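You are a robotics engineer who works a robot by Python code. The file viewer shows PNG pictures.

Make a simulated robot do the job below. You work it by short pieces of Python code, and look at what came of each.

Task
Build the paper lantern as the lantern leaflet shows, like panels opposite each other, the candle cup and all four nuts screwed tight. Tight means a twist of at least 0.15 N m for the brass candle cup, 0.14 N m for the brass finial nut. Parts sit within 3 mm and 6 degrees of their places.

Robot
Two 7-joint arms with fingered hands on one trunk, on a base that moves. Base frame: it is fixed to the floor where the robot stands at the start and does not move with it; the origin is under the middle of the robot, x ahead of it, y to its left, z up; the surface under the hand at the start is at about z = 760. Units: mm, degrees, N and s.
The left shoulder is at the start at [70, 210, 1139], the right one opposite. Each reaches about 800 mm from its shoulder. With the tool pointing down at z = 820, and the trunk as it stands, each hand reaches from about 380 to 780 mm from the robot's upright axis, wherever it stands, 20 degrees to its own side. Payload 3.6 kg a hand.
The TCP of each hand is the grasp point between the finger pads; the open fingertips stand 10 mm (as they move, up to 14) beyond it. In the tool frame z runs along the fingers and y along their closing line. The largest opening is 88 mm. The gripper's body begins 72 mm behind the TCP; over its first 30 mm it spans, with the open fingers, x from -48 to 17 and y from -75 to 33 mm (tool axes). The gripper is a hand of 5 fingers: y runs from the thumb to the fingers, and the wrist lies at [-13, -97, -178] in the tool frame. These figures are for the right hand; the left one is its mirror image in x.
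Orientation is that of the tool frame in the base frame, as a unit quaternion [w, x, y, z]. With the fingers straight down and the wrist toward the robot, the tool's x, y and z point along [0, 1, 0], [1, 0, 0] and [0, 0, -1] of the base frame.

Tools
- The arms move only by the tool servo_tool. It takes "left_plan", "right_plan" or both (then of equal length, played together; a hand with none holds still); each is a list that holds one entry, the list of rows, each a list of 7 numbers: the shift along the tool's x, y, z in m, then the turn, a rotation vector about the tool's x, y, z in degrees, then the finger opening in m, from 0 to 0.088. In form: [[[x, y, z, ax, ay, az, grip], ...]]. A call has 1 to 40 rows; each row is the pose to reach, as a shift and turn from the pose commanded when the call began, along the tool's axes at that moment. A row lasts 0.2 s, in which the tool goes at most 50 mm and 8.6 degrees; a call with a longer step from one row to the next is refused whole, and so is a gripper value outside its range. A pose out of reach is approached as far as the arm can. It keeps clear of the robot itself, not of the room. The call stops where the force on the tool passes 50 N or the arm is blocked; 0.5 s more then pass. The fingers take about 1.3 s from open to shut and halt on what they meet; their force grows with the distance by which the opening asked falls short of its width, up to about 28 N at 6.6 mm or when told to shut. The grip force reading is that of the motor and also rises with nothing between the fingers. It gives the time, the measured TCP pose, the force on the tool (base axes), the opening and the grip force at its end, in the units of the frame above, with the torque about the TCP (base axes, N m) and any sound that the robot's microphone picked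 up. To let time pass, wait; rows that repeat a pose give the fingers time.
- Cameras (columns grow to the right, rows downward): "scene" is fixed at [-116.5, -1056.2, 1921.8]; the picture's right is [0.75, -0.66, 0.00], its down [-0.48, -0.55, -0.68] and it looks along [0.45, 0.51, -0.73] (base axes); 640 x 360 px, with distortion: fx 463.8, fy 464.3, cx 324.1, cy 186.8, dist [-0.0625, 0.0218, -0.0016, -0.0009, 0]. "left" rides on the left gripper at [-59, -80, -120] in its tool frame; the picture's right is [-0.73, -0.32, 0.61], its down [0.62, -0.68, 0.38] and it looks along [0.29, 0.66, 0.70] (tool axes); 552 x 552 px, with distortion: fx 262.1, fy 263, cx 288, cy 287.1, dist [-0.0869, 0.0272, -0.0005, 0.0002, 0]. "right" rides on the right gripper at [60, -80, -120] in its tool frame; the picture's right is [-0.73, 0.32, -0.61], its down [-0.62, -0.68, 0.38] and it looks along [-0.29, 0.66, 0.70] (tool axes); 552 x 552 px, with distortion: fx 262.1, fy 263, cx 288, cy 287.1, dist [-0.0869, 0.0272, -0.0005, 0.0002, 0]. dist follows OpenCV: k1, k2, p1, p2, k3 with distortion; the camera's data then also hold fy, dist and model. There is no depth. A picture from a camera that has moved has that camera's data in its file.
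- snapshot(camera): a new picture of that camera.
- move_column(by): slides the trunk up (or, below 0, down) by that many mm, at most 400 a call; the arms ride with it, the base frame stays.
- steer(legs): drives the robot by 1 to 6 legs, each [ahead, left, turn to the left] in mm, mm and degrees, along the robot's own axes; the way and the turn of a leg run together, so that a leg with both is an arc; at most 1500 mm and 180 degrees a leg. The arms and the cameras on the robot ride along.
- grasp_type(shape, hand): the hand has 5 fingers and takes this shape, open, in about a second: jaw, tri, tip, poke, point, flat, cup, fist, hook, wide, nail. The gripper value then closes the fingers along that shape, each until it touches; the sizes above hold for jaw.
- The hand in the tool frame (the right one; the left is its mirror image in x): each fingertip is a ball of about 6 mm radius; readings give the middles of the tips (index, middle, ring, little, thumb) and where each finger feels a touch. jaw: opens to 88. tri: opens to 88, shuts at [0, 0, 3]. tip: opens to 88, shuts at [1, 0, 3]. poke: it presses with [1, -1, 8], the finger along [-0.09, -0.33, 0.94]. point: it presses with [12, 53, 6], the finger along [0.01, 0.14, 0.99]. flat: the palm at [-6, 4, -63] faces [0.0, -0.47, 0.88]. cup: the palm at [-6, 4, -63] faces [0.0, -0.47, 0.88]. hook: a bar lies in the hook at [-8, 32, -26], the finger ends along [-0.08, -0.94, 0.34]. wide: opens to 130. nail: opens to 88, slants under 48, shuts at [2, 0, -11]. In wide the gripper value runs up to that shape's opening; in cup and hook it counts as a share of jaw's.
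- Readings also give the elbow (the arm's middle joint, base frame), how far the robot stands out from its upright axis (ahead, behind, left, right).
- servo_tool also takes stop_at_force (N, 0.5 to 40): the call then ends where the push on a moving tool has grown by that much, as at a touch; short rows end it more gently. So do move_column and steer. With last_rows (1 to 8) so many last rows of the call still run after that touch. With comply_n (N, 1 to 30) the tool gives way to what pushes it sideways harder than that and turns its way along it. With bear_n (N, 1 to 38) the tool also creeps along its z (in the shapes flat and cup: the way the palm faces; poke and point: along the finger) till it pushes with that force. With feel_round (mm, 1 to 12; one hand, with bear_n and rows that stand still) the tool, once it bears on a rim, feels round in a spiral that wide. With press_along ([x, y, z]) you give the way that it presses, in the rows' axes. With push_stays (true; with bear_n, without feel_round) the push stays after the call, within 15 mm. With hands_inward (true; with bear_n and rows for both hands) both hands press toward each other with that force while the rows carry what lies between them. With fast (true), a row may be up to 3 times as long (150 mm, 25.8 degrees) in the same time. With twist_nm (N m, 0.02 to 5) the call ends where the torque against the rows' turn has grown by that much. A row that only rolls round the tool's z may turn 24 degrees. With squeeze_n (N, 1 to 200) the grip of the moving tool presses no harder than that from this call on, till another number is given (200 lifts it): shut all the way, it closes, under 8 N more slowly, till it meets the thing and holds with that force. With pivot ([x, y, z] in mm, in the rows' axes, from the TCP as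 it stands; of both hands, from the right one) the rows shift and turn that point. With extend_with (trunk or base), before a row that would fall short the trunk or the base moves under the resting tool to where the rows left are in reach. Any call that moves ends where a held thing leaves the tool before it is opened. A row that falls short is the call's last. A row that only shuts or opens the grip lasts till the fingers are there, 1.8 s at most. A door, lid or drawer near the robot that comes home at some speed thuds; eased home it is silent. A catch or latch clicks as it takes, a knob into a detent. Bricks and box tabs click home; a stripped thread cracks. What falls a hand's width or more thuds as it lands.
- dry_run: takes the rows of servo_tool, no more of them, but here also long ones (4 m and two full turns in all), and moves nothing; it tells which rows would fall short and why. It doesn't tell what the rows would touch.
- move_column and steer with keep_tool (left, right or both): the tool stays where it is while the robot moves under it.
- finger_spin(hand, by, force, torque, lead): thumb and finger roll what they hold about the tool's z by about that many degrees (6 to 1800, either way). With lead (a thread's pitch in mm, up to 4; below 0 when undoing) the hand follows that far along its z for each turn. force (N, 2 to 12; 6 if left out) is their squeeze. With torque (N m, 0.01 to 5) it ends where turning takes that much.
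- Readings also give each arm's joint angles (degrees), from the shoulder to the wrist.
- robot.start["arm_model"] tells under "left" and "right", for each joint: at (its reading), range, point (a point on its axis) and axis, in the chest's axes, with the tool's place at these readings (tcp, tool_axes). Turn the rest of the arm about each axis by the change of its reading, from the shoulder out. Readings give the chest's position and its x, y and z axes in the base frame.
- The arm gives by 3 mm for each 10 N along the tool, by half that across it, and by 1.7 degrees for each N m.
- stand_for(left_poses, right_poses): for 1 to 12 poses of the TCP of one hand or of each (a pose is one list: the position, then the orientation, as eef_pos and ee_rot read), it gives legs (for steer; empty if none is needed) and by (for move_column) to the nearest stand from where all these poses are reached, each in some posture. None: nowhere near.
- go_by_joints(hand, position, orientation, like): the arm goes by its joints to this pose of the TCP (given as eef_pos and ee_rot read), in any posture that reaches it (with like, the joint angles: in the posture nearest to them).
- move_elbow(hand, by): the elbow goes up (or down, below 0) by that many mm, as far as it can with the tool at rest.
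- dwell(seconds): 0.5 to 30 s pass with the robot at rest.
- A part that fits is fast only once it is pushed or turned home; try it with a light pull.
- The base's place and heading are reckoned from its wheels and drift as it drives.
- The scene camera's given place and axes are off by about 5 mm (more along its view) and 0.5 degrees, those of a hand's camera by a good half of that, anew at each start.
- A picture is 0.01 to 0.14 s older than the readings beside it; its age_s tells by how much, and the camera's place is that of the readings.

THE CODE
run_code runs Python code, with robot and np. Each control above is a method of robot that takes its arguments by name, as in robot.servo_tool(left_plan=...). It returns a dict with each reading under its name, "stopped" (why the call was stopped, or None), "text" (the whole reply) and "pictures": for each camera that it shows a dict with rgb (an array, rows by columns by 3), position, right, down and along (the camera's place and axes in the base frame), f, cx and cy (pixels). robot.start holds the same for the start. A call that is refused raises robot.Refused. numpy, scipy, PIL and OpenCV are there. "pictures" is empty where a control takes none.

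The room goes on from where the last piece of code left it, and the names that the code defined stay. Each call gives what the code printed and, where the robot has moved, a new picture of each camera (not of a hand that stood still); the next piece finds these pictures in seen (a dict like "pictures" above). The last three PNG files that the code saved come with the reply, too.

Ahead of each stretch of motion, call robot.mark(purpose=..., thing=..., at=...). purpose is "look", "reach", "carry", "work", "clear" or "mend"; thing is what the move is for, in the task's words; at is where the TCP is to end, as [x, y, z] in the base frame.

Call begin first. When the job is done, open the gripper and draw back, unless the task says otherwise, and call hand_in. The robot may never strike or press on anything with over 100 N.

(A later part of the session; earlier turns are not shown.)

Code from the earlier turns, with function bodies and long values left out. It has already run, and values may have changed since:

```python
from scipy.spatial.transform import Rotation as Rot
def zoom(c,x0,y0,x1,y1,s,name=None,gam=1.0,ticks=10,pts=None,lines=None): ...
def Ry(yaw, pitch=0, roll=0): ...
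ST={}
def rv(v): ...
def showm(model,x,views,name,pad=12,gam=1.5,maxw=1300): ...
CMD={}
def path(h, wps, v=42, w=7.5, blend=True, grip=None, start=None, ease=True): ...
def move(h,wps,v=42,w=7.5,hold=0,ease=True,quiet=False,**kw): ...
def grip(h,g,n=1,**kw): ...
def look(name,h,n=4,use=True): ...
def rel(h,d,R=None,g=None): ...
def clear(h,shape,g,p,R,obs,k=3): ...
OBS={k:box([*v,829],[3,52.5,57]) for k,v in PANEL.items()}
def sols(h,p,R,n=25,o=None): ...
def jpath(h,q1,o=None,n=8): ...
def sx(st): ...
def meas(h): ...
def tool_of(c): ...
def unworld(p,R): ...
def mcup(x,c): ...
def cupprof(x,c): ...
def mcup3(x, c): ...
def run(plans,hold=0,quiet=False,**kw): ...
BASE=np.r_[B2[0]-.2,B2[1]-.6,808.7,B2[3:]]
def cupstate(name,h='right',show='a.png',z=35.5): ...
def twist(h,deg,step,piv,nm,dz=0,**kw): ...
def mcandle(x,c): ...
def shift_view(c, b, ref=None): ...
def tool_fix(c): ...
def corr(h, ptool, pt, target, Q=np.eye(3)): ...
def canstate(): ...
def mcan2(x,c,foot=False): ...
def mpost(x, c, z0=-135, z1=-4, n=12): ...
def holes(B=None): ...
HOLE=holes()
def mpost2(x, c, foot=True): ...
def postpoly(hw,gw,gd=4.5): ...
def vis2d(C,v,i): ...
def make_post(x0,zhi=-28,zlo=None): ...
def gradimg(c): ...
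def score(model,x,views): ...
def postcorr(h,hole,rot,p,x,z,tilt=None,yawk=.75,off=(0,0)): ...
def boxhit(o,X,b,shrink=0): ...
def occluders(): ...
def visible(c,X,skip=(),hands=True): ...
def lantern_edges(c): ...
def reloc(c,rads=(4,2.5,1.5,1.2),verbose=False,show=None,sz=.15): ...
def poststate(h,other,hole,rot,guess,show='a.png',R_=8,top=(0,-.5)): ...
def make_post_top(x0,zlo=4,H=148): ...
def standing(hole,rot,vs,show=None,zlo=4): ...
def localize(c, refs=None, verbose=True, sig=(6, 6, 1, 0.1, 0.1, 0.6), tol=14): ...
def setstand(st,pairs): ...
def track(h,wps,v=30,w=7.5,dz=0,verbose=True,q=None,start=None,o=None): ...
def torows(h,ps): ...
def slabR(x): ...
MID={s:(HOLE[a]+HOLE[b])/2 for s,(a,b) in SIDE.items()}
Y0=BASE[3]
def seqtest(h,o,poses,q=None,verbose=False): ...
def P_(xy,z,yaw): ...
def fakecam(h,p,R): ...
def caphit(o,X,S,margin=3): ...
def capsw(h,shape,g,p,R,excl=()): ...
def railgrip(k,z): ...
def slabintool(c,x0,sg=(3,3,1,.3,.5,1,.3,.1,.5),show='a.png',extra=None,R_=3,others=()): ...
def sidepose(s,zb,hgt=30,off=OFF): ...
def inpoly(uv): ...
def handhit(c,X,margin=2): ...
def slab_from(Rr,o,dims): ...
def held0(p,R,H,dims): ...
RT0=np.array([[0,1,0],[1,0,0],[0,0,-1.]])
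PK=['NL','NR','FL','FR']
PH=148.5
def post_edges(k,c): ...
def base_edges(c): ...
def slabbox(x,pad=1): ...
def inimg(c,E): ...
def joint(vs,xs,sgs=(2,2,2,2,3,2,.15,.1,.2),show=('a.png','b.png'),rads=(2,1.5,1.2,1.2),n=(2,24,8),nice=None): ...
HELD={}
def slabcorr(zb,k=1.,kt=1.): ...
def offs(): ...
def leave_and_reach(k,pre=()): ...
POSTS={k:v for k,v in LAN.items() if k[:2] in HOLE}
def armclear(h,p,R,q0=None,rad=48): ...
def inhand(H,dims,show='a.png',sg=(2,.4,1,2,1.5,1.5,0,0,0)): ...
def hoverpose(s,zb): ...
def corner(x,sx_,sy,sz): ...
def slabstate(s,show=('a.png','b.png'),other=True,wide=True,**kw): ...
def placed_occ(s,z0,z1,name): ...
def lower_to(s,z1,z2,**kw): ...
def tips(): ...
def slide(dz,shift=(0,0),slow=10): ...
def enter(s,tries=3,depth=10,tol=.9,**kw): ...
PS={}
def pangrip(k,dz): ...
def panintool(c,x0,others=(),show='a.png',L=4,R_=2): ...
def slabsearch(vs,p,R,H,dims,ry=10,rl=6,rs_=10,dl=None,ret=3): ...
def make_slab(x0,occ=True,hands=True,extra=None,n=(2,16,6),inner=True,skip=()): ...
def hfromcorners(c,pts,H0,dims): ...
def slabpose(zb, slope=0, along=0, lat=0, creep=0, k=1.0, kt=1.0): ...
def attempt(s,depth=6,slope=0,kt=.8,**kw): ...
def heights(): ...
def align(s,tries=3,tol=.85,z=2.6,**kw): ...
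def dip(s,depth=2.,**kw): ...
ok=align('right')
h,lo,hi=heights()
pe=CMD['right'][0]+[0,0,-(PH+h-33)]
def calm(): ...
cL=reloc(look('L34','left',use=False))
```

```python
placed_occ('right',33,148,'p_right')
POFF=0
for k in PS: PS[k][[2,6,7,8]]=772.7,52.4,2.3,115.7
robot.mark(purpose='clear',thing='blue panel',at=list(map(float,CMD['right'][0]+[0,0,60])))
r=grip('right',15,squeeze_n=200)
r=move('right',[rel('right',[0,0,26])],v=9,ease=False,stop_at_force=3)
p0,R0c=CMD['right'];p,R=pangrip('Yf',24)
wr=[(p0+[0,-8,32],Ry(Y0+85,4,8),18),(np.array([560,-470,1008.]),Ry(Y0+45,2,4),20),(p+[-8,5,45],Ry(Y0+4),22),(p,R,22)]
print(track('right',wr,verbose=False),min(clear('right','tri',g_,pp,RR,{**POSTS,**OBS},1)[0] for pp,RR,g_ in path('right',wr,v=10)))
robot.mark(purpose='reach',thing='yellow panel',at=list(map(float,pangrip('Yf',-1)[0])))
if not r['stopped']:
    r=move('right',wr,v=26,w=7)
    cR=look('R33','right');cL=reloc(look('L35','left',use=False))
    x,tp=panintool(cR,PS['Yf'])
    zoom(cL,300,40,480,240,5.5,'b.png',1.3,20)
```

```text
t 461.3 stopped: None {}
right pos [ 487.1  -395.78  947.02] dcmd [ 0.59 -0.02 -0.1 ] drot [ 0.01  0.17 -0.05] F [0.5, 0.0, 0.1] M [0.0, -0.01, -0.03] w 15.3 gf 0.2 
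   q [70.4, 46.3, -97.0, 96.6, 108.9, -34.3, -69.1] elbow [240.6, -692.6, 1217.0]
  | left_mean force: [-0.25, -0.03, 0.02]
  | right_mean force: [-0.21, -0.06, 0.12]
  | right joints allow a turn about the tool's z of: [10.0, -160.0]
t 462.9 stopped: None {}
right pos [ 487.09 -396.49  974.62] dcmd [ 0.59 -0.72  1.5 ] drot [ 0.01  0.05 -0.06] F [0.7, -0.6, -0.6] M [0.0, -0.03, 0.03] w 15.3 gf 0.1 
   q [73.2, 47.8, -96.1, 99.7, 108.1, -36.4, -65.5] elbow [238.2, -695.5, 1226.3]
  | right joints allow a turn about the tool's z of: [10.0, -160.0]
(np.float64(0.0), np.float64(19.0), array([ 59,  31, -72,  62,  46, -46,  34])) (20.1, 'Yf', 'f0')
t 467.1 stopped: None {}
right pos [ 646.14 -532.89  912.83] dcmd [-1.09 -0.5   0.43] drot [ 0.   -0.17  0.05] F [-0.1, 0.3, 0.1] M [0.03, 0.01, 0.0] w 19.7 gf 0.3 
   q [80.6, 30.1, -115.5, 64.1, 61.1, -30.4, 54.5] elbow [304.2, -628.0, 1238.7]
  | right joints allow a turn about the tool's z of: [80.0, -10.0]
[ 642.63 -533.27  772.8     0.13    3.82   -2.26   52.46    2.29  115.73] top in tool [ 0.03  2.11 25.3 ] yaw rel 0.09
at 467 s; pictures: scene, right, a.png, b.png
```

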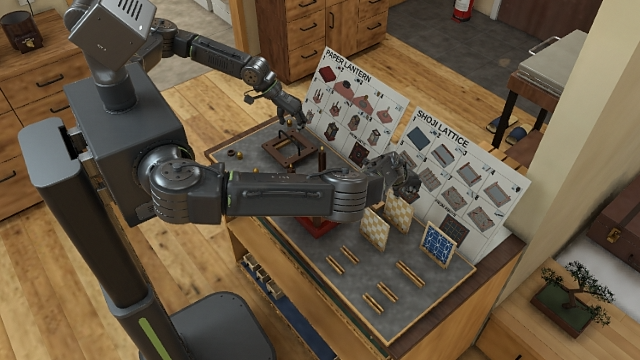

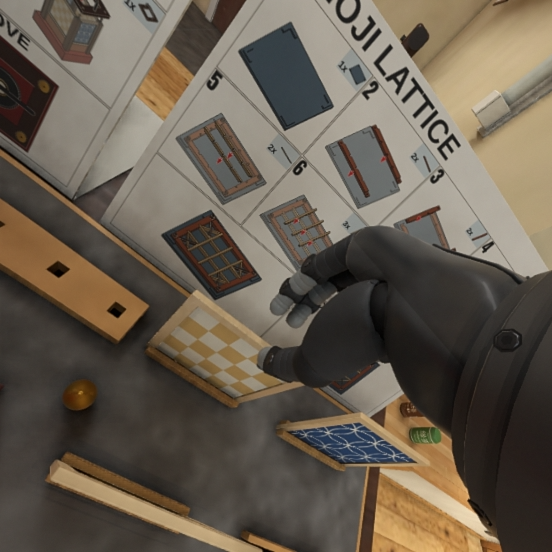

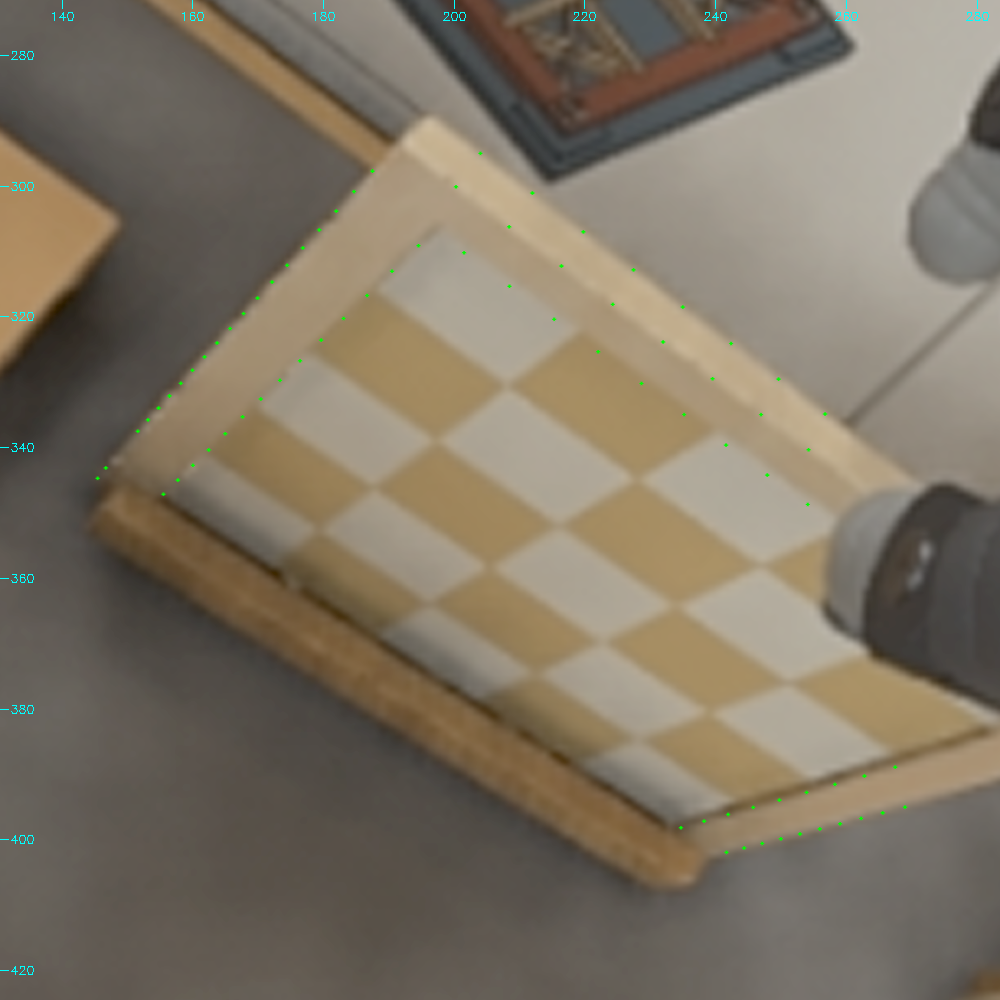

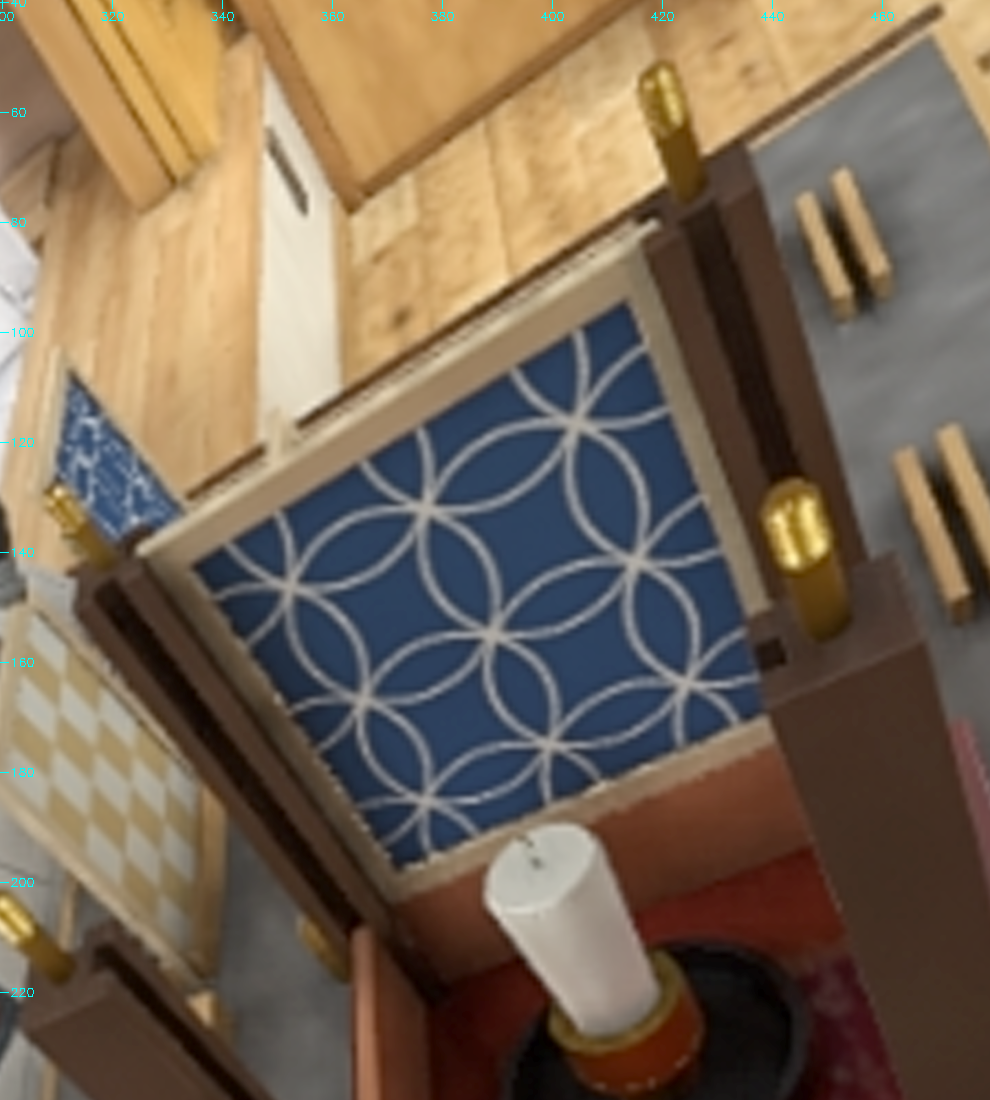

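```python
def takepanel(k,x,tp,name,dest,sq=6):
    PS[k]=x;R0c=CMD['right'][1];err=(meas('right')[0]-CMD['right'][0])*[.5,.5,0];d=R0c@(tp-[0,-.7,-1.8])+err
    r=move('right',[rel('right',d*[1,1,.45],g=19),rel('right',d,g=15)],v=8,stop_at_force=3)
    if r['stopped']: return None
    c=look('tmpr','right',use=False);x,tp=panintool(c,PS[k],L=1,R_=1,show=None)
    d=R0c@(tp-[0,-.7,-1.8]);d=np.clip(d,-2,2)*.8
    r=run({'right':[rel('right',d,g=10),rel('right',d,g=0)]},squeeze_n=sq);print(tips().tolist())
    if ST['right_gripper_force']<2: r=grip('right',0);print(tips().tolist())
    robot.mark(purpose='carry',thing=name,at=list(map(float,MID[dest]+[0,0,146])))
    r=move('right',[rel('right',[0,0,20])],v=5,stop_at_force=4,ease=False);print(tips().tolist())
    c=look('tmpr','right',use=False);p,R=tool_of(c)
    xs=slabsearch([c],p,R,(np.array([0,-7,113.5]),rv([3.5,0,0])@RT0),HELD['dims'],ry=6,rl=5,rs_=4)
    showm(make_slab(xs),xs,[c],'a.png');HELD['H']=(R.T@(xs[:3]-p),R.T@slabR(xs));print(HELD['H'][0],Rot.from_matrix(HELD['H'][1]@RT0.T).as_rotvec(degrees=True));return xs
HELD['dims']=[52.4,2.25,115.6]
xs=takepanel('Yf',x,tp,'yellow panel','back')
```

```text
t 468.8 stopped: None {}
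right pos [ 650.14 -532.28  883.83] dcmd [ 0.65  0.44 -1.47] drot [-0.16 -0.17  0.05] F [-0.5, 0.1, 0.3] M [0.06, -0.02, 0.0] w 14.2 gf 0.0 
   q [76.5, 27.1, -114.9, 57.4, 61.9, -27.4, 52.4] elbow [309.7, -610.7, 1217.3]
  | right joints allow a turn about the tool's z of: [70.0, 0.0]
[ 641.15 -532.81  772.63    0.18    3.69   -2.26   52.44    2.27  115.69] top in tool [-0.01 -1.63 -3.89] yaw rel -0.02
t 471.0 stopped: None {}
right pos [ 647.74 -531.88  888.23] dcmd [-1.01  0.81  1.33] drot [-0.08 -0.25  0.05] F [0.2, -0.4, 0.7] M [-0.02, 0.01, 0.05] w 2.2 gf 6.0 
   q [76.9, 27.7, -114.8, 58.6, 61.1, -27.9, 53.1] elbow [306.6, -617.9, 1219.1]
  | right_touch: [[7.2, 1.9, 3.4], [-8.3, 2.4, 1.9], -, -, [0.1, -2.8, 2.5]]
  | right joints allow a turn about the tool's z of: [70.0, 0.0]
[[6.7, 6.6, 4.0], [-8.1, 5.8, 3.1], [0.6, -7.3, 1.8]]
t 472.6 stopped: None {}
right pos [ 647.24 -533.39  909.63] dcmd [-1.51 -0.69  2.73] drot [-0.08 -0.25  0.05] F [0.1, -0.5, -0.4] M [0.06, 0.01, 0.02] w 1.8 gf 5.6 
   q [79.3, 30.0, -114.2, 63.0, 60.6, -30.4, 53.6] elbow [302.9, -628.9, 1234.4]
  | right_touch: [[7.1, 2.6, 2.9], [-8.3, 1.3, 3.3], -, -, [-1.1, -3.0, 2.6]]
  | right joints allow a turn about the tool's z of: [70.0, -10.0]
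[[6.7, 6.6, 4.0], [-8.1, 5.8, 3.1], [0.6, -7.6, 2.1]]
scores [np.float64(5.3), np.float64(4.81), np.float64(4.69), np.float64(4.2), np.float64(4.11)]
[  1.23  -7.85 114.17] [3.95 0.72 0.1 ]
at 473 s; pictures: scene, right, a.png
```

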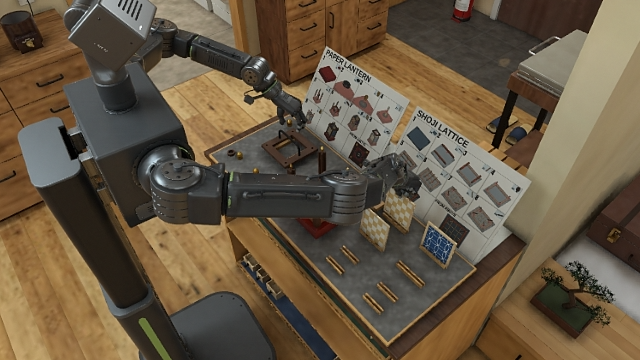

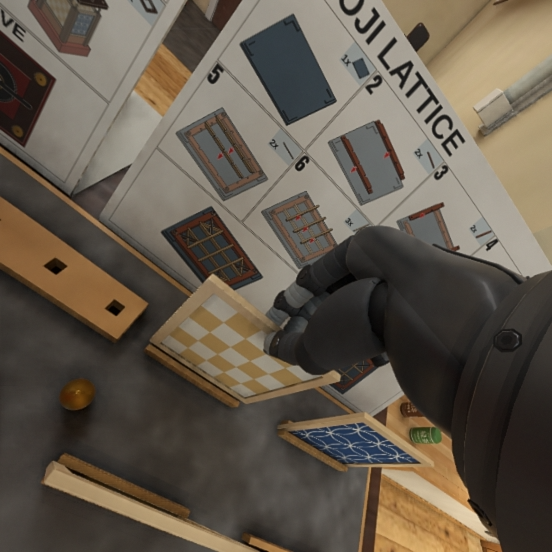

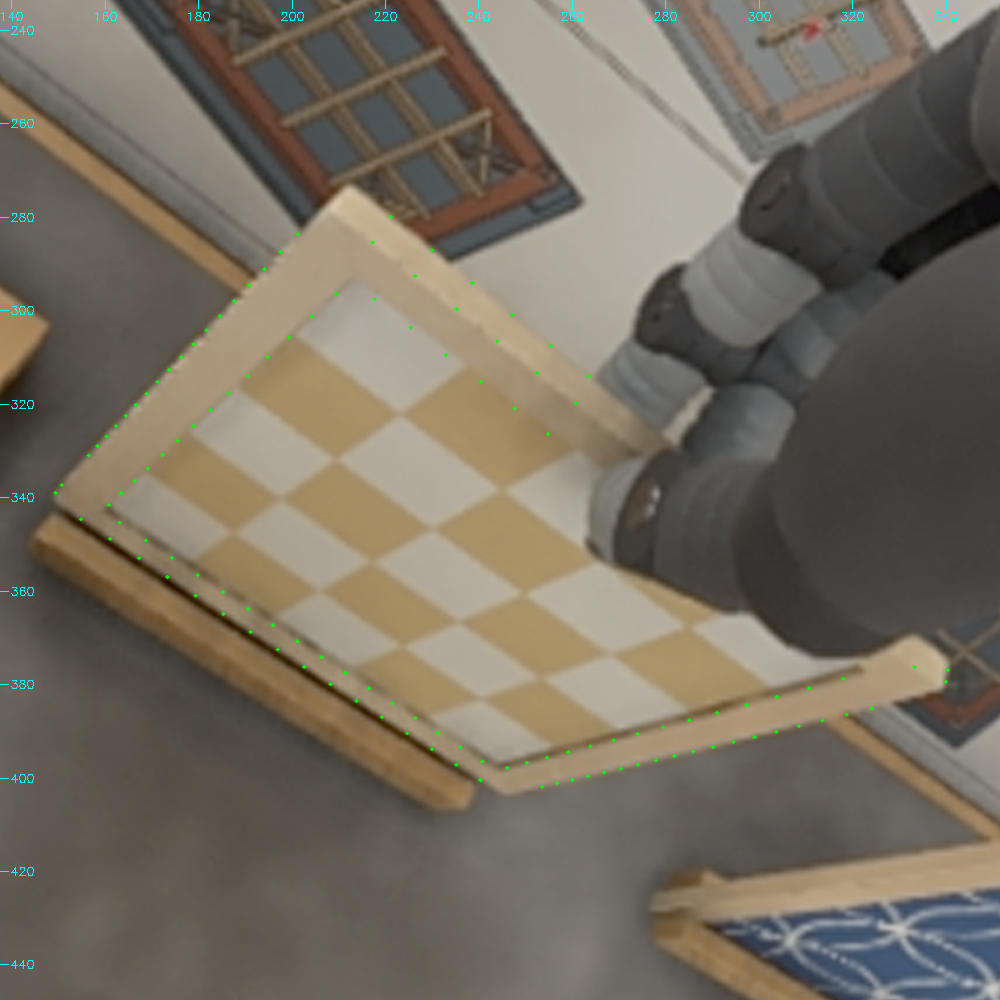

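```python
OBS.pop('Yf')
pT,RT=hoverpose('back',PH+27);p0=CMD['right'][0]
wr=[(np.array([640,-515,1010.]),RT),(np.array([612,-450,1098.]),RT),(pT+[8,-22,8],RT),(pT,RT)]
print(track('right',wr,verbose=False),pT)
r=move('right',wr,v=26,w=6);print(tips().tolist())
xs=slabstate('back',ry=7.5,rl=6,rs_=6)
```

```text
(np.float64(0.0), np.float64(14.0), array([ 102,   25, -109,  106,   54,  -67,   87])) [ 554.93 -340.44 1098.64]
t 476.9 stopped: None {}
right pos [ 552.44 -340.54 1099.14] dcmd [-2.49 -0.09  0.49] drot [-0.07 -0.05 -0.22] F [0.0, 0.1, 0.4] M [0.03, 0.01, 0.02] w 0.1 gf 6.2 
   q [101.7, 25.3, -108.2, 106.9, 53.6, -68.3, 87.6] elbow [320.4, -605.5, 1347.8]
  | right_touch: [[8.2, 2.0, 5.0], [-7.3, 2.2, 3.1], -, -, [0.3, -2.0, 3.1]]
  | right joints allow a turn about the tool's z of: [90.0, -130.0]
[[7.9, 6.5, 4.3], [-6.7, 6.4, 3.3], [-0.2, -7.8, 3.4]]
scores [np.float64(4.64), np.float64(4.56), np.float64(4.56), np.float64(4.56), np.float64(3.6)]
back: lateral -0.44 along 4.21 height over tops 24.8 | yaw 1.48 lean 0.01 slope 1.40 | dims [ 52.62   2.09 115.44] in tool [  3.81  -7.36 115.21] [ 3.92  2.16 -1.79] tops [ 0.2 -0.2 -0.4 -0.3 -0.   0.   0.5  0.2]
at 477 s; pictures: scene, right, a.png, b.png
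```

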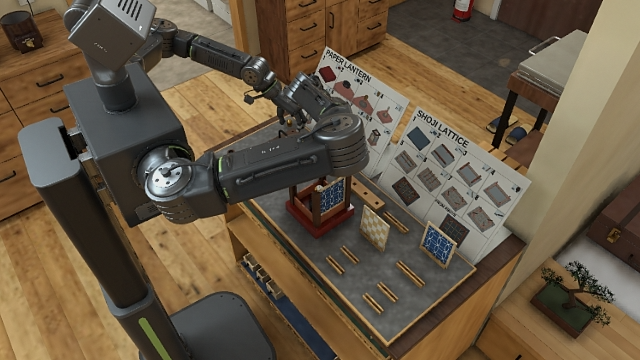

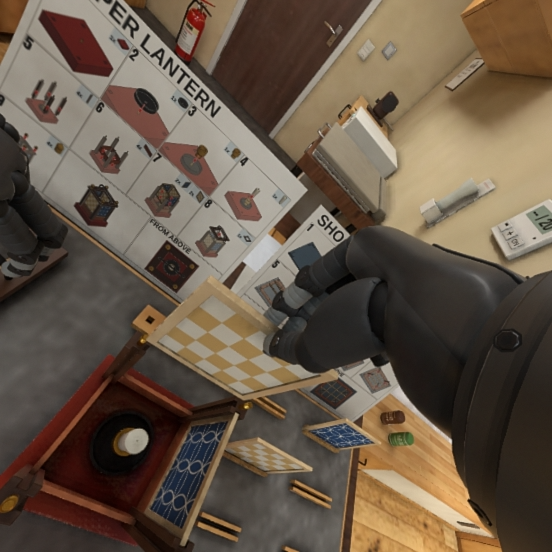

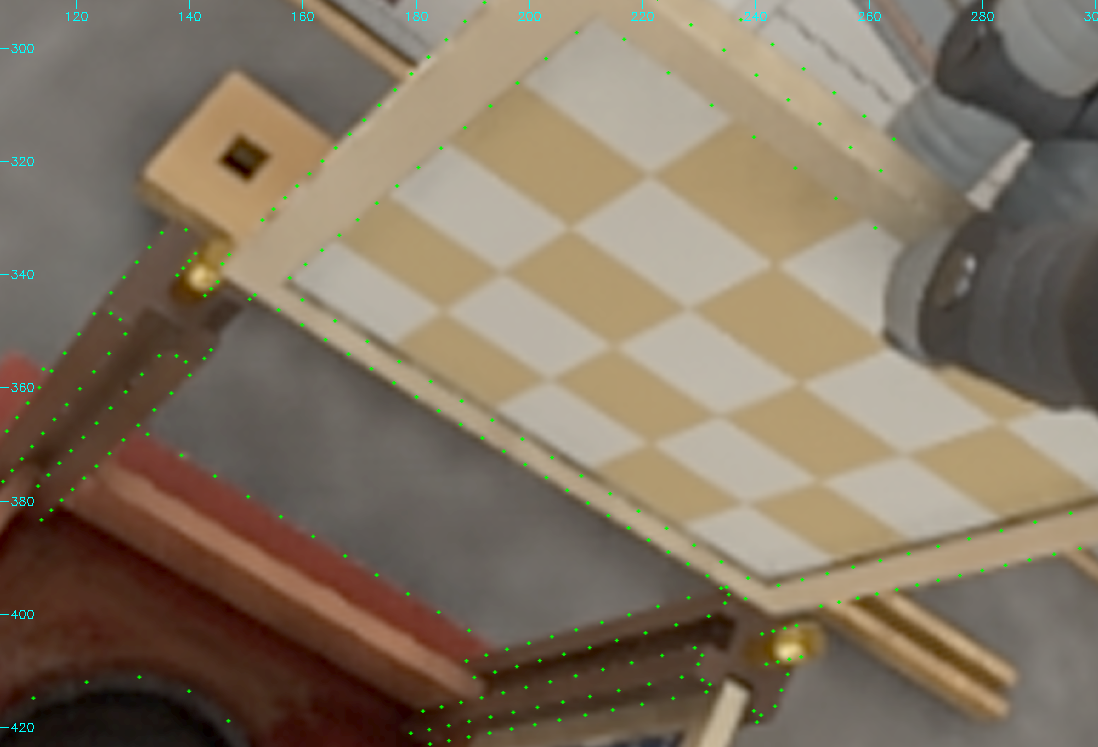

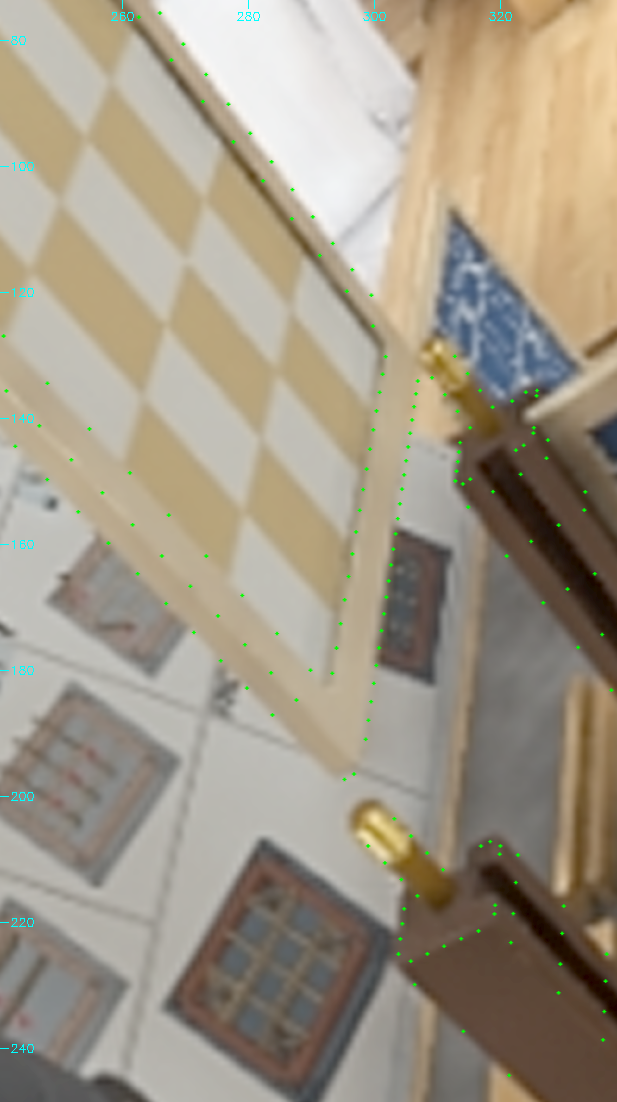

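```python
def approach(s,z2=3.4):
    t1=slabpose(PH+24);t2=slabpose(PH+z2);err=(meas('right')[0]-CMD['right'][0])*[.4,.4,0];t1=(t1[0]+err,t1[1]);t2=(t2[0]+err,t2[1])
    r=run({'right':path('right',[t1],v=2.5,w=2,ease=False)+path('right',[t2],v=4.5,start=t1,ease=False)},stop_at_force=2);print(tips().tolist())
    return slabstate(s,ry=6,rl=4,rs_=4)
xs=approach('back')
ok=align('back',tries=2);print(ok)
if ok: dip('back')
```

```text
t 478.9 stopped: None {}
right pos [ 552.75 -342.03 1078.24] dcmd [-1.56 -0.16  0.93] drot [-0.09  0.08  0.07] F [-0.9, -0.2, -0.1] M [-0.02, 0.01, -0.01] w 0.1 gf 6.4 
   q [99.5, 23.9, -109.4, 106.1, 50.9, -69.7, 89.7] elbow [325.3, -597.7, 1336.4]
  | right_touch: [[7.0, 1.1, 3.2], [-6.9, 2.7, 3.1], -, -, [0.3, -2.3, 2.7]]
  | right joints allow a turn about the tool's z of: [80.0, -130.0]
[[7.2, 5.5, 4.1], [-6.7, 6.4, 3.3], [-0.2, -7.8, 3.4]]
scores [np.float64(4.69), np.float64(4.68), np.float64(4.68), np.float64(4.68), np.float64(4.5)]
back: lateral -0.22 along 0.51 height over tops 3.6 | yaw -0.15 lean -0.46 slope 0.15 | dims [ 52.59   2.1  115.64] in tool [  4.19  -6.72 115.07] [ 3.47  2.47 -1.44] tops [ 0.2 -0.1 -0.2  0.   0.   0.   0.7  0.1]
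True
t 479.8 stopped: None {}
right pos [ 555.05 -343.43 1071.84] dcmd [ 0.63 -1.24  0.32] drot [-0.09  0.08  0.07] F [0.1, -0.4, -0.1] M [-0.01, 0.03, 0.01] w 0.1 gf 5.7 
   q [98.8, 23.9, -109.7, 105.6, 50.1, -69.2, 89.7] elbow [328.2, -599.1, 1332.6]
  | right_touch: [[6.6, 0.9, 2.4], [-6.8, 1.4, 2.6], -, -, [-0.5, -3.4, 2.9]]
  | right joints allow a turn about the tool's z of: [80.0, -50.0]
[[7.2, 5.5, 4.1], [-6.7, 6.4, 3.3], [-0.2, -7.8, 3.4]]
scores [np.float64(4.81), np.float64(4.79), np.float64(4.79), np.float64(4.78), np.float64(4.77)]
back: lateral 0.53 along -0.57 height over tops -2.2 | yaw -0.23 lean -0.14 slope 0.16 | dims [ 52.48   2.08 115.49] in tool [  4.4   -7.74 115.29] [ 3.77  2.43 -1.44] tops [ 0.3 -0.1 -0.3  0.1  0.  -0.1  0.6 -0.1]
at 480 s; pictures: scene, right, a.png, b.png
```

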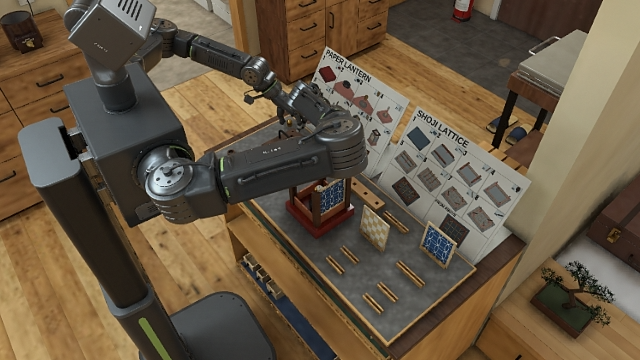

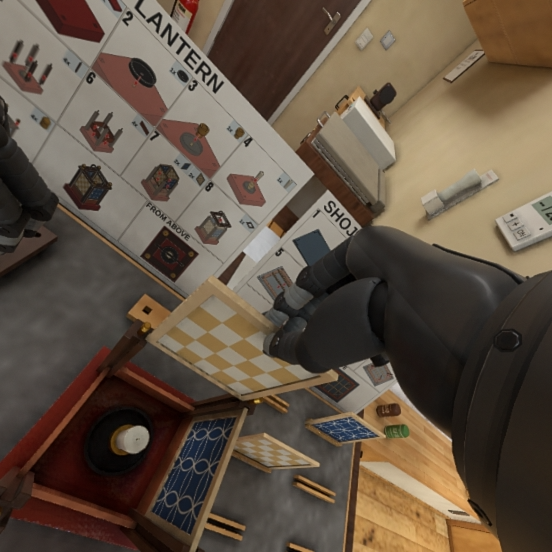

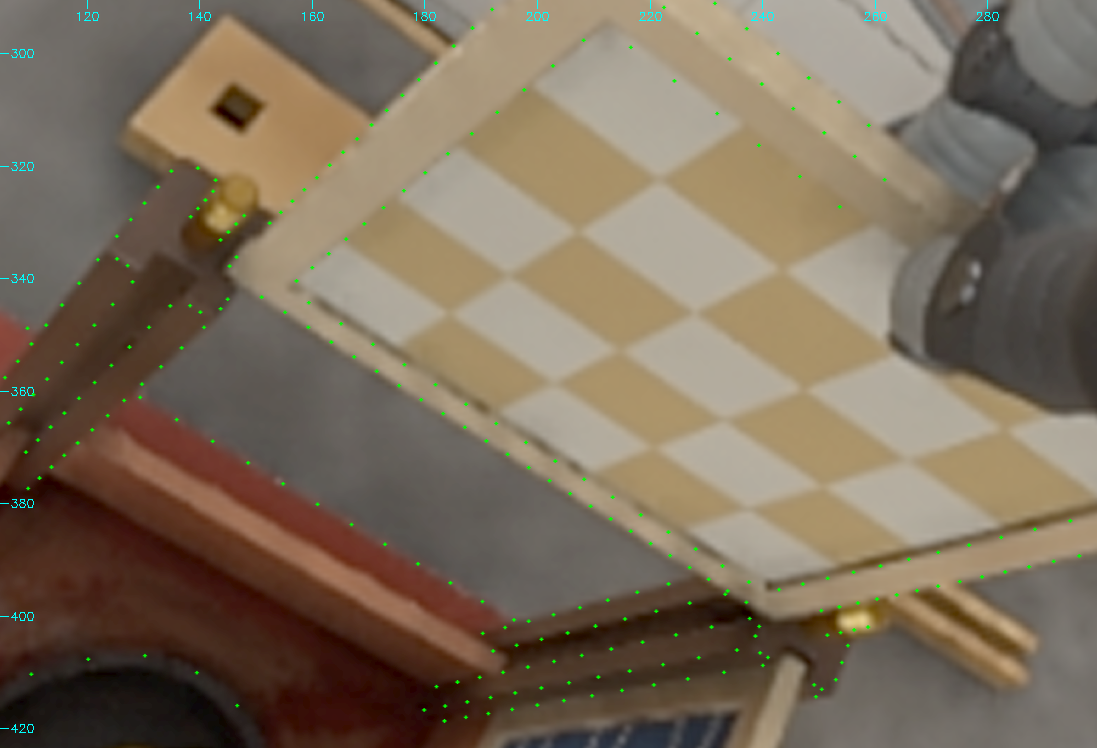

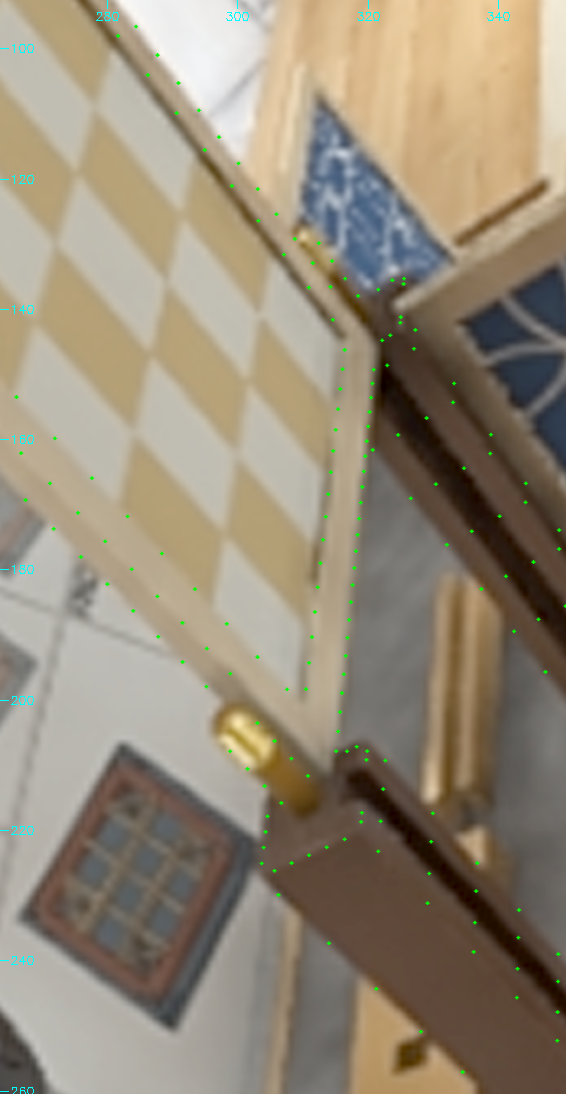

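```python
def deeper_and_slide(s):
    la,al,yw=offs();d=-HELD['Rg']@[la,al,0]*.7
    r=move('right',[rel('right',d+[0,0,-5])],v=2,ease=False,stop_at_force=2)
    slabstate(s,ry=4,rl=3,rs_=4);h,lo,hi=heights();la,al,yw=offs()
    if r['stopped'] or not calm() or hi>-4: print('CHECK');return None
    d=-HELD['Rg']@[la,al,0]*.7
    return slide(PH+h-33,d[:2],slow=8)
r=deeper_and_slide('back')
cL=reloc(look('L36','left',use=False));zoom(cL,260,20,520,330,3.8,'c.png',1.5,20);print(meas('right')[0][2]-BASE[2])
```

```text
t 480.8 stopped: None {}
right pos [ 554.15 -341.93 1066.74] dcmd [ 0.08 -0.16  0.22] drot [-0.26 -0.08 -0.02] F [0.3, 0.6, -0.3] M [-0.02, 0.0, 0.0] w 0.1 gf 5.9 
   q [99.5, 23.5, -110.9, 105.8, 50.1, -68.7, 90.8] elbow [327.7, -600.1, 1329.6]
  | right_touch: [[7.3, 1.1, 2.4], [-6.8, 2.0, 2.5], -, -, [0.7, -3.0, 2.5]]
  | right joints allow a turn about the tool's z of: [80.0, -50.0]
scores [np.float64(4.64), np.float64(4.58), np.float64(4.58), np.float64(4.57), np.float64(4.57)]
back: lateral 0.42 along -0.14 height over tops -7.5 | yaw -0.24 lean -0.72 slope -0.07 | dims [ 52.48   2.12 115.47] in tool [  4.06  -6.72 115.32] [ 3.3   2.27 -1.4 ] tops [ 0.2 -0.2 -0.3  0.2 -0.1 -0.1  0.5 -0.1]
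t 485.5 stopped: None {}
right pos [ 553.56 -342.22  962.44] dcmd [-0.21 -0.56 -0.06] drot [-0.26 -0.08 -0.02] F [-0.1, 0.7, -0.1] M [0.04, -0.01, 0.01] w 1.4 gf 6.1 
   q [87.0, 20.1, -116.3, 98.3, 36.4, -63.5, 97.2] elbow [333.1, -580.9, 1269.3]
  | right_touch: [[6.8, 0.6, 3.1], [-8.0, 1.9, 2.0], -, -, [-0.1, -2.4, 3.5]]
  | right joints allow a turn about the tool's z of: [90.0, -50.0]
t 487.2 stopped: stopped in row 5 (right hand): the force on the tool changed by as much as was asked; the commanded pose now lies on the row's line, as far along as the tool got {}
right pos [ 554.16 -341.92  957.14] dcmd [ 0.39 -0.25  0.  ] drot [-0.09  0.08  0.07] F [0.4, 0.7, 1.2] M [-0.02, -0.06, -0.01] w 1.2 gf 6.0 
   q [86.1, 19.8, -116.2, 97.6, 35.7, -63.3, 97.3] elbow [335.2, -578.6, 1266.3]
  | right_touch: [[6.9, 1.5, 2.8], [-8.5, 2.1, 2.7], -, -, [0.1, -3.4, 3.0]]
  | right joints allow a turn about the tool's z of: [90.0, -50.0]
  | stopped in row 5 (right hand): the force on the tool changed by as much as was asked; the commanded pose now lies on the row's line, as far along as the tool got
148.4379932225312
at 487 s; pictures: scene, right, a.png, b.png, c.png
```

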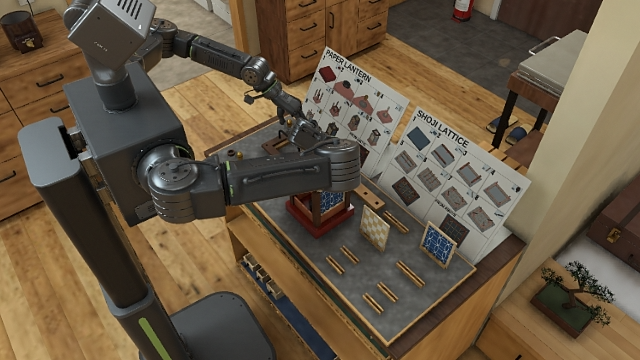

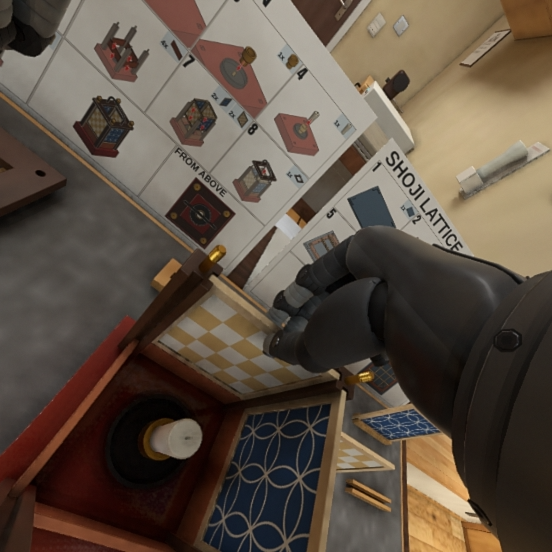

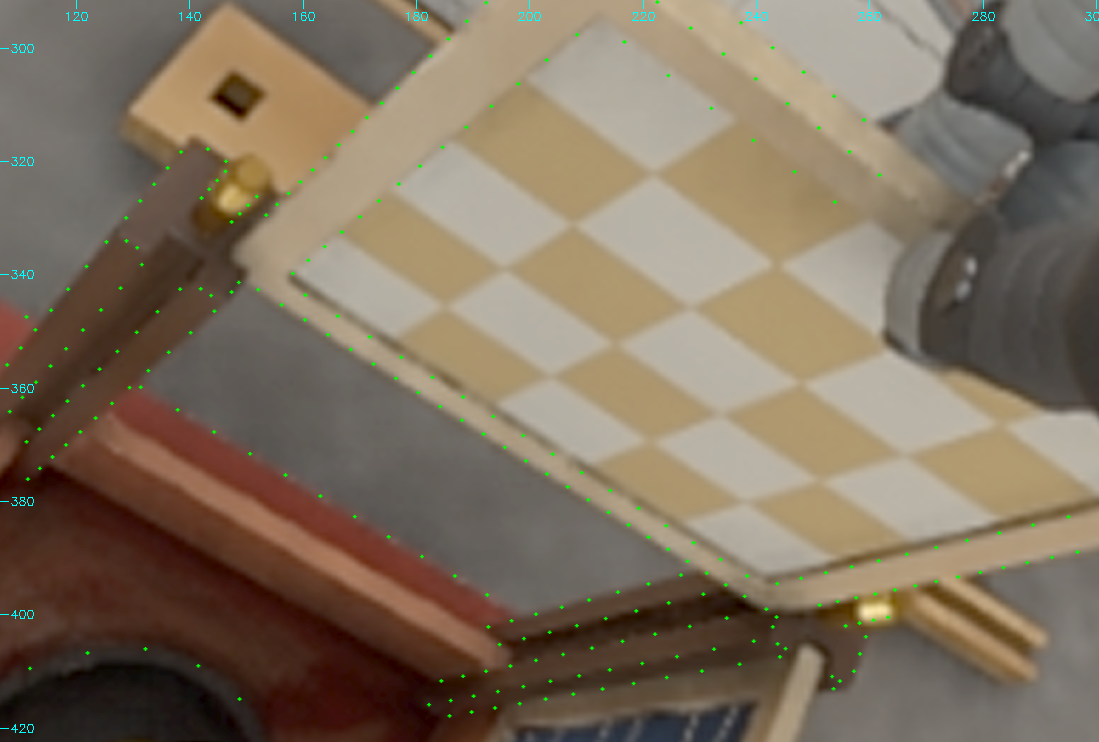

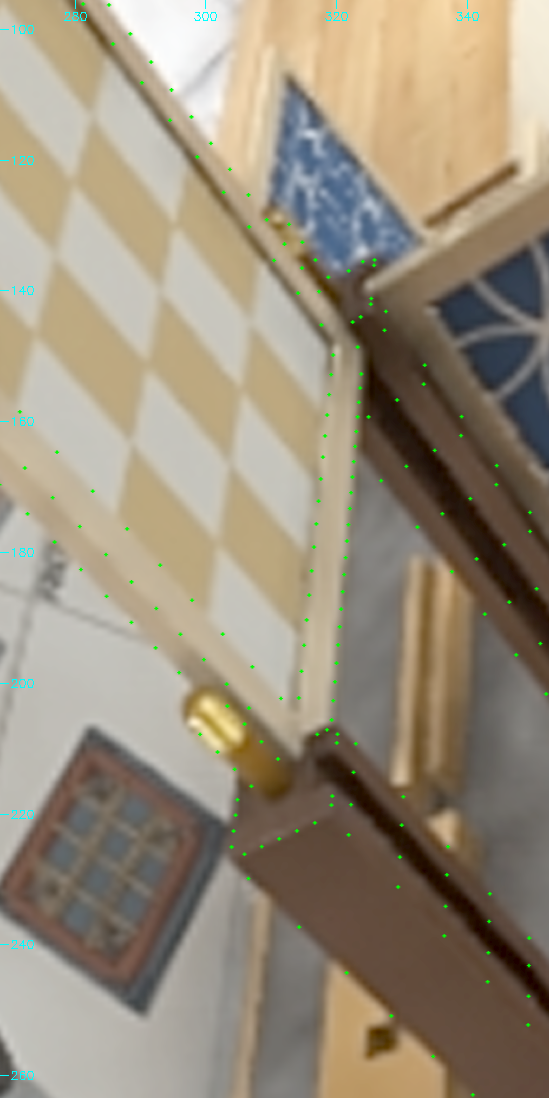

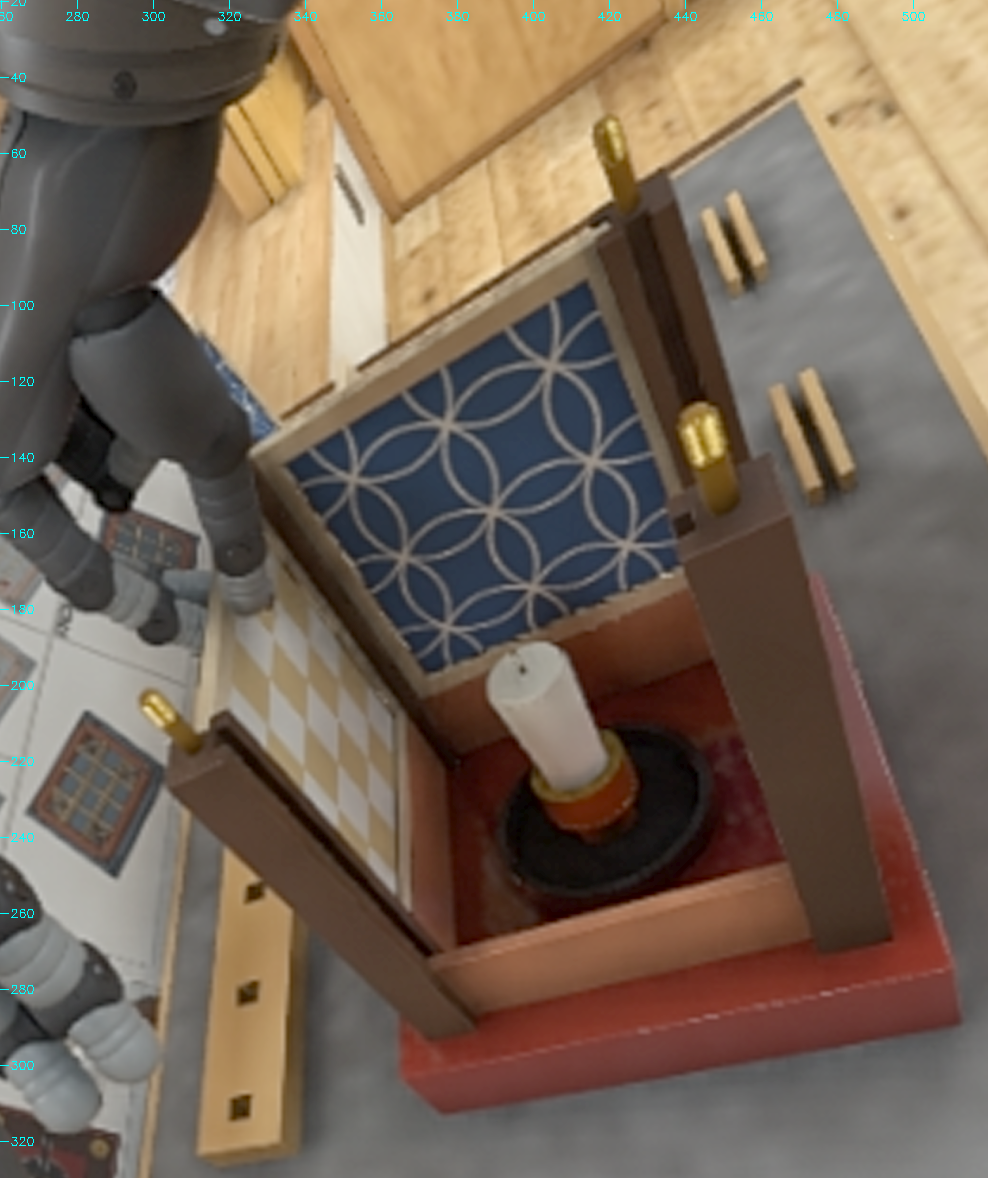

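```python
placed_occ('back',33,148,'p_back')
robot.mark(purpose='clear',thing='yellow panel',at=list(map(float,CMD['right'][0]+[0,0,50])))
r=grip('right',15,squeeze_n=200)
r=move('right',[rel('right',[0,0,18])],v=9,ease=False,stop_at_force=3)
PS['Yn'][0]-=3.5;PS['Yn'][4]=3.5
def pangrip(k,dz):
    x=PS[k];R=Ry(x[5]);return x[:3]+slabR(x)[:,2]*x[8]+[0,0,dz],R
p0,R0c=CMD['right'];p,R=pangrip('Yn',24)
wr=[(p0+[0,-5,28],R0c,18),(np.array([552,-420,1008.]),R,20),(p+[0,12,60],R,22),(p,R,22)]
print(p,track('right',wr,verbose=False),min(clear('right','tri',g_,pp,RR,{**POSTS,**OBS},1)[0] for pp,RR,g_ in path('right',wr,v=10)))
robot.mark(purpose='reach',thing='yellow panel',at=list(map(float,pangrip('Yn',-1)[0])))
if not r['stopped']:
    r=move('right',wr,v=26,w=7)
    cR=look('R34','right');x,tp=panintool(cR,PS['Yn'])
    HELD['H']=(np.array([1,-7.8,114.]),rv([3.9,.7,0])@RT0);pT,RT=hoverpose('front',PH+27)
    print(track('right',[(np.array([520,-490,1060.]),RT),(pT,RT)],verbose=False))
```

```text
t 488.9 stopped: None {}
right pos [ 553.96 -342.02  957.14] dcmd [ 0.19 -0.35 -0.  ] drot [-0.09  0.08  0.07] F [-0.6, 0.1, 0.5] M [-0.02, 0.01, 0.0] w 12.7 gf 0.1 
   q [86.1, 19.8, -116.2, 97.6, 35.6, -63.3, 97.3] elbow [335.2, -578.6, 1266.3]
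  | left_mean force: [-0.2, -0.1, 0.12]
  | right_mean force: [0.15, 0.04, 0.56]
  | right joints allow a turn about the tool's z of: [90.0, -50.0]
t 490.2 stopped: None {}
right pos [ 554.06 -342.22  974.44] dcmd [ 0.29 -0.56 -0.7 ] drot [-0.26 -0.08 -0.02] F [0.1, -0.1, 0.0] M [0.0, -0.02, 0.02] w 12.7 gf 0.1 
   q [87.7, 20.5, -115.0, 99.1, 37.5, -64.4, 96.1] elbow [335.7, -585.0, 1274.6]
  | right joints allow a turn about the tool's z of: [90.0, -50.0]
[ 550.86 -527.72  912.18] (np.float64(0.0), np.float64(12.7), array([ 55,  48, -78,  93,  35, -51,  54])) (19.6, 'Yn', 'thumb')
t 493.1 stopped: None {}
right pos [ 549.43 -527.63  912.02] dcmd [-1.43  0.1  -0.16] drot [-0.07  0.24 -0.1 ] F [-0.2, 1.5, 0.2] M [-0.01, -0.06, -0.03] w 18.6 gf 0.0 
   q [82.6, 44.4, -118.9, 93.2, 36.4, -38.8, 79.0] elbow [254.4, -687.1, 1254.5]
  | right joints allow a turn about the tool's z of: [110.0, -30.0]
[ 541.65 -527.93  772.96    0.07    3.85   -2.47   52.47    2.29  115.78] top in tool [-0.19 -0.26 24.66] yaw rel 0.01
(np.float64(0.0), np.float64(8.3), array([ 114,   25, -120,  132,   51,  -72,  112]))
at 493 s; pictures: scene, right, a.png
```

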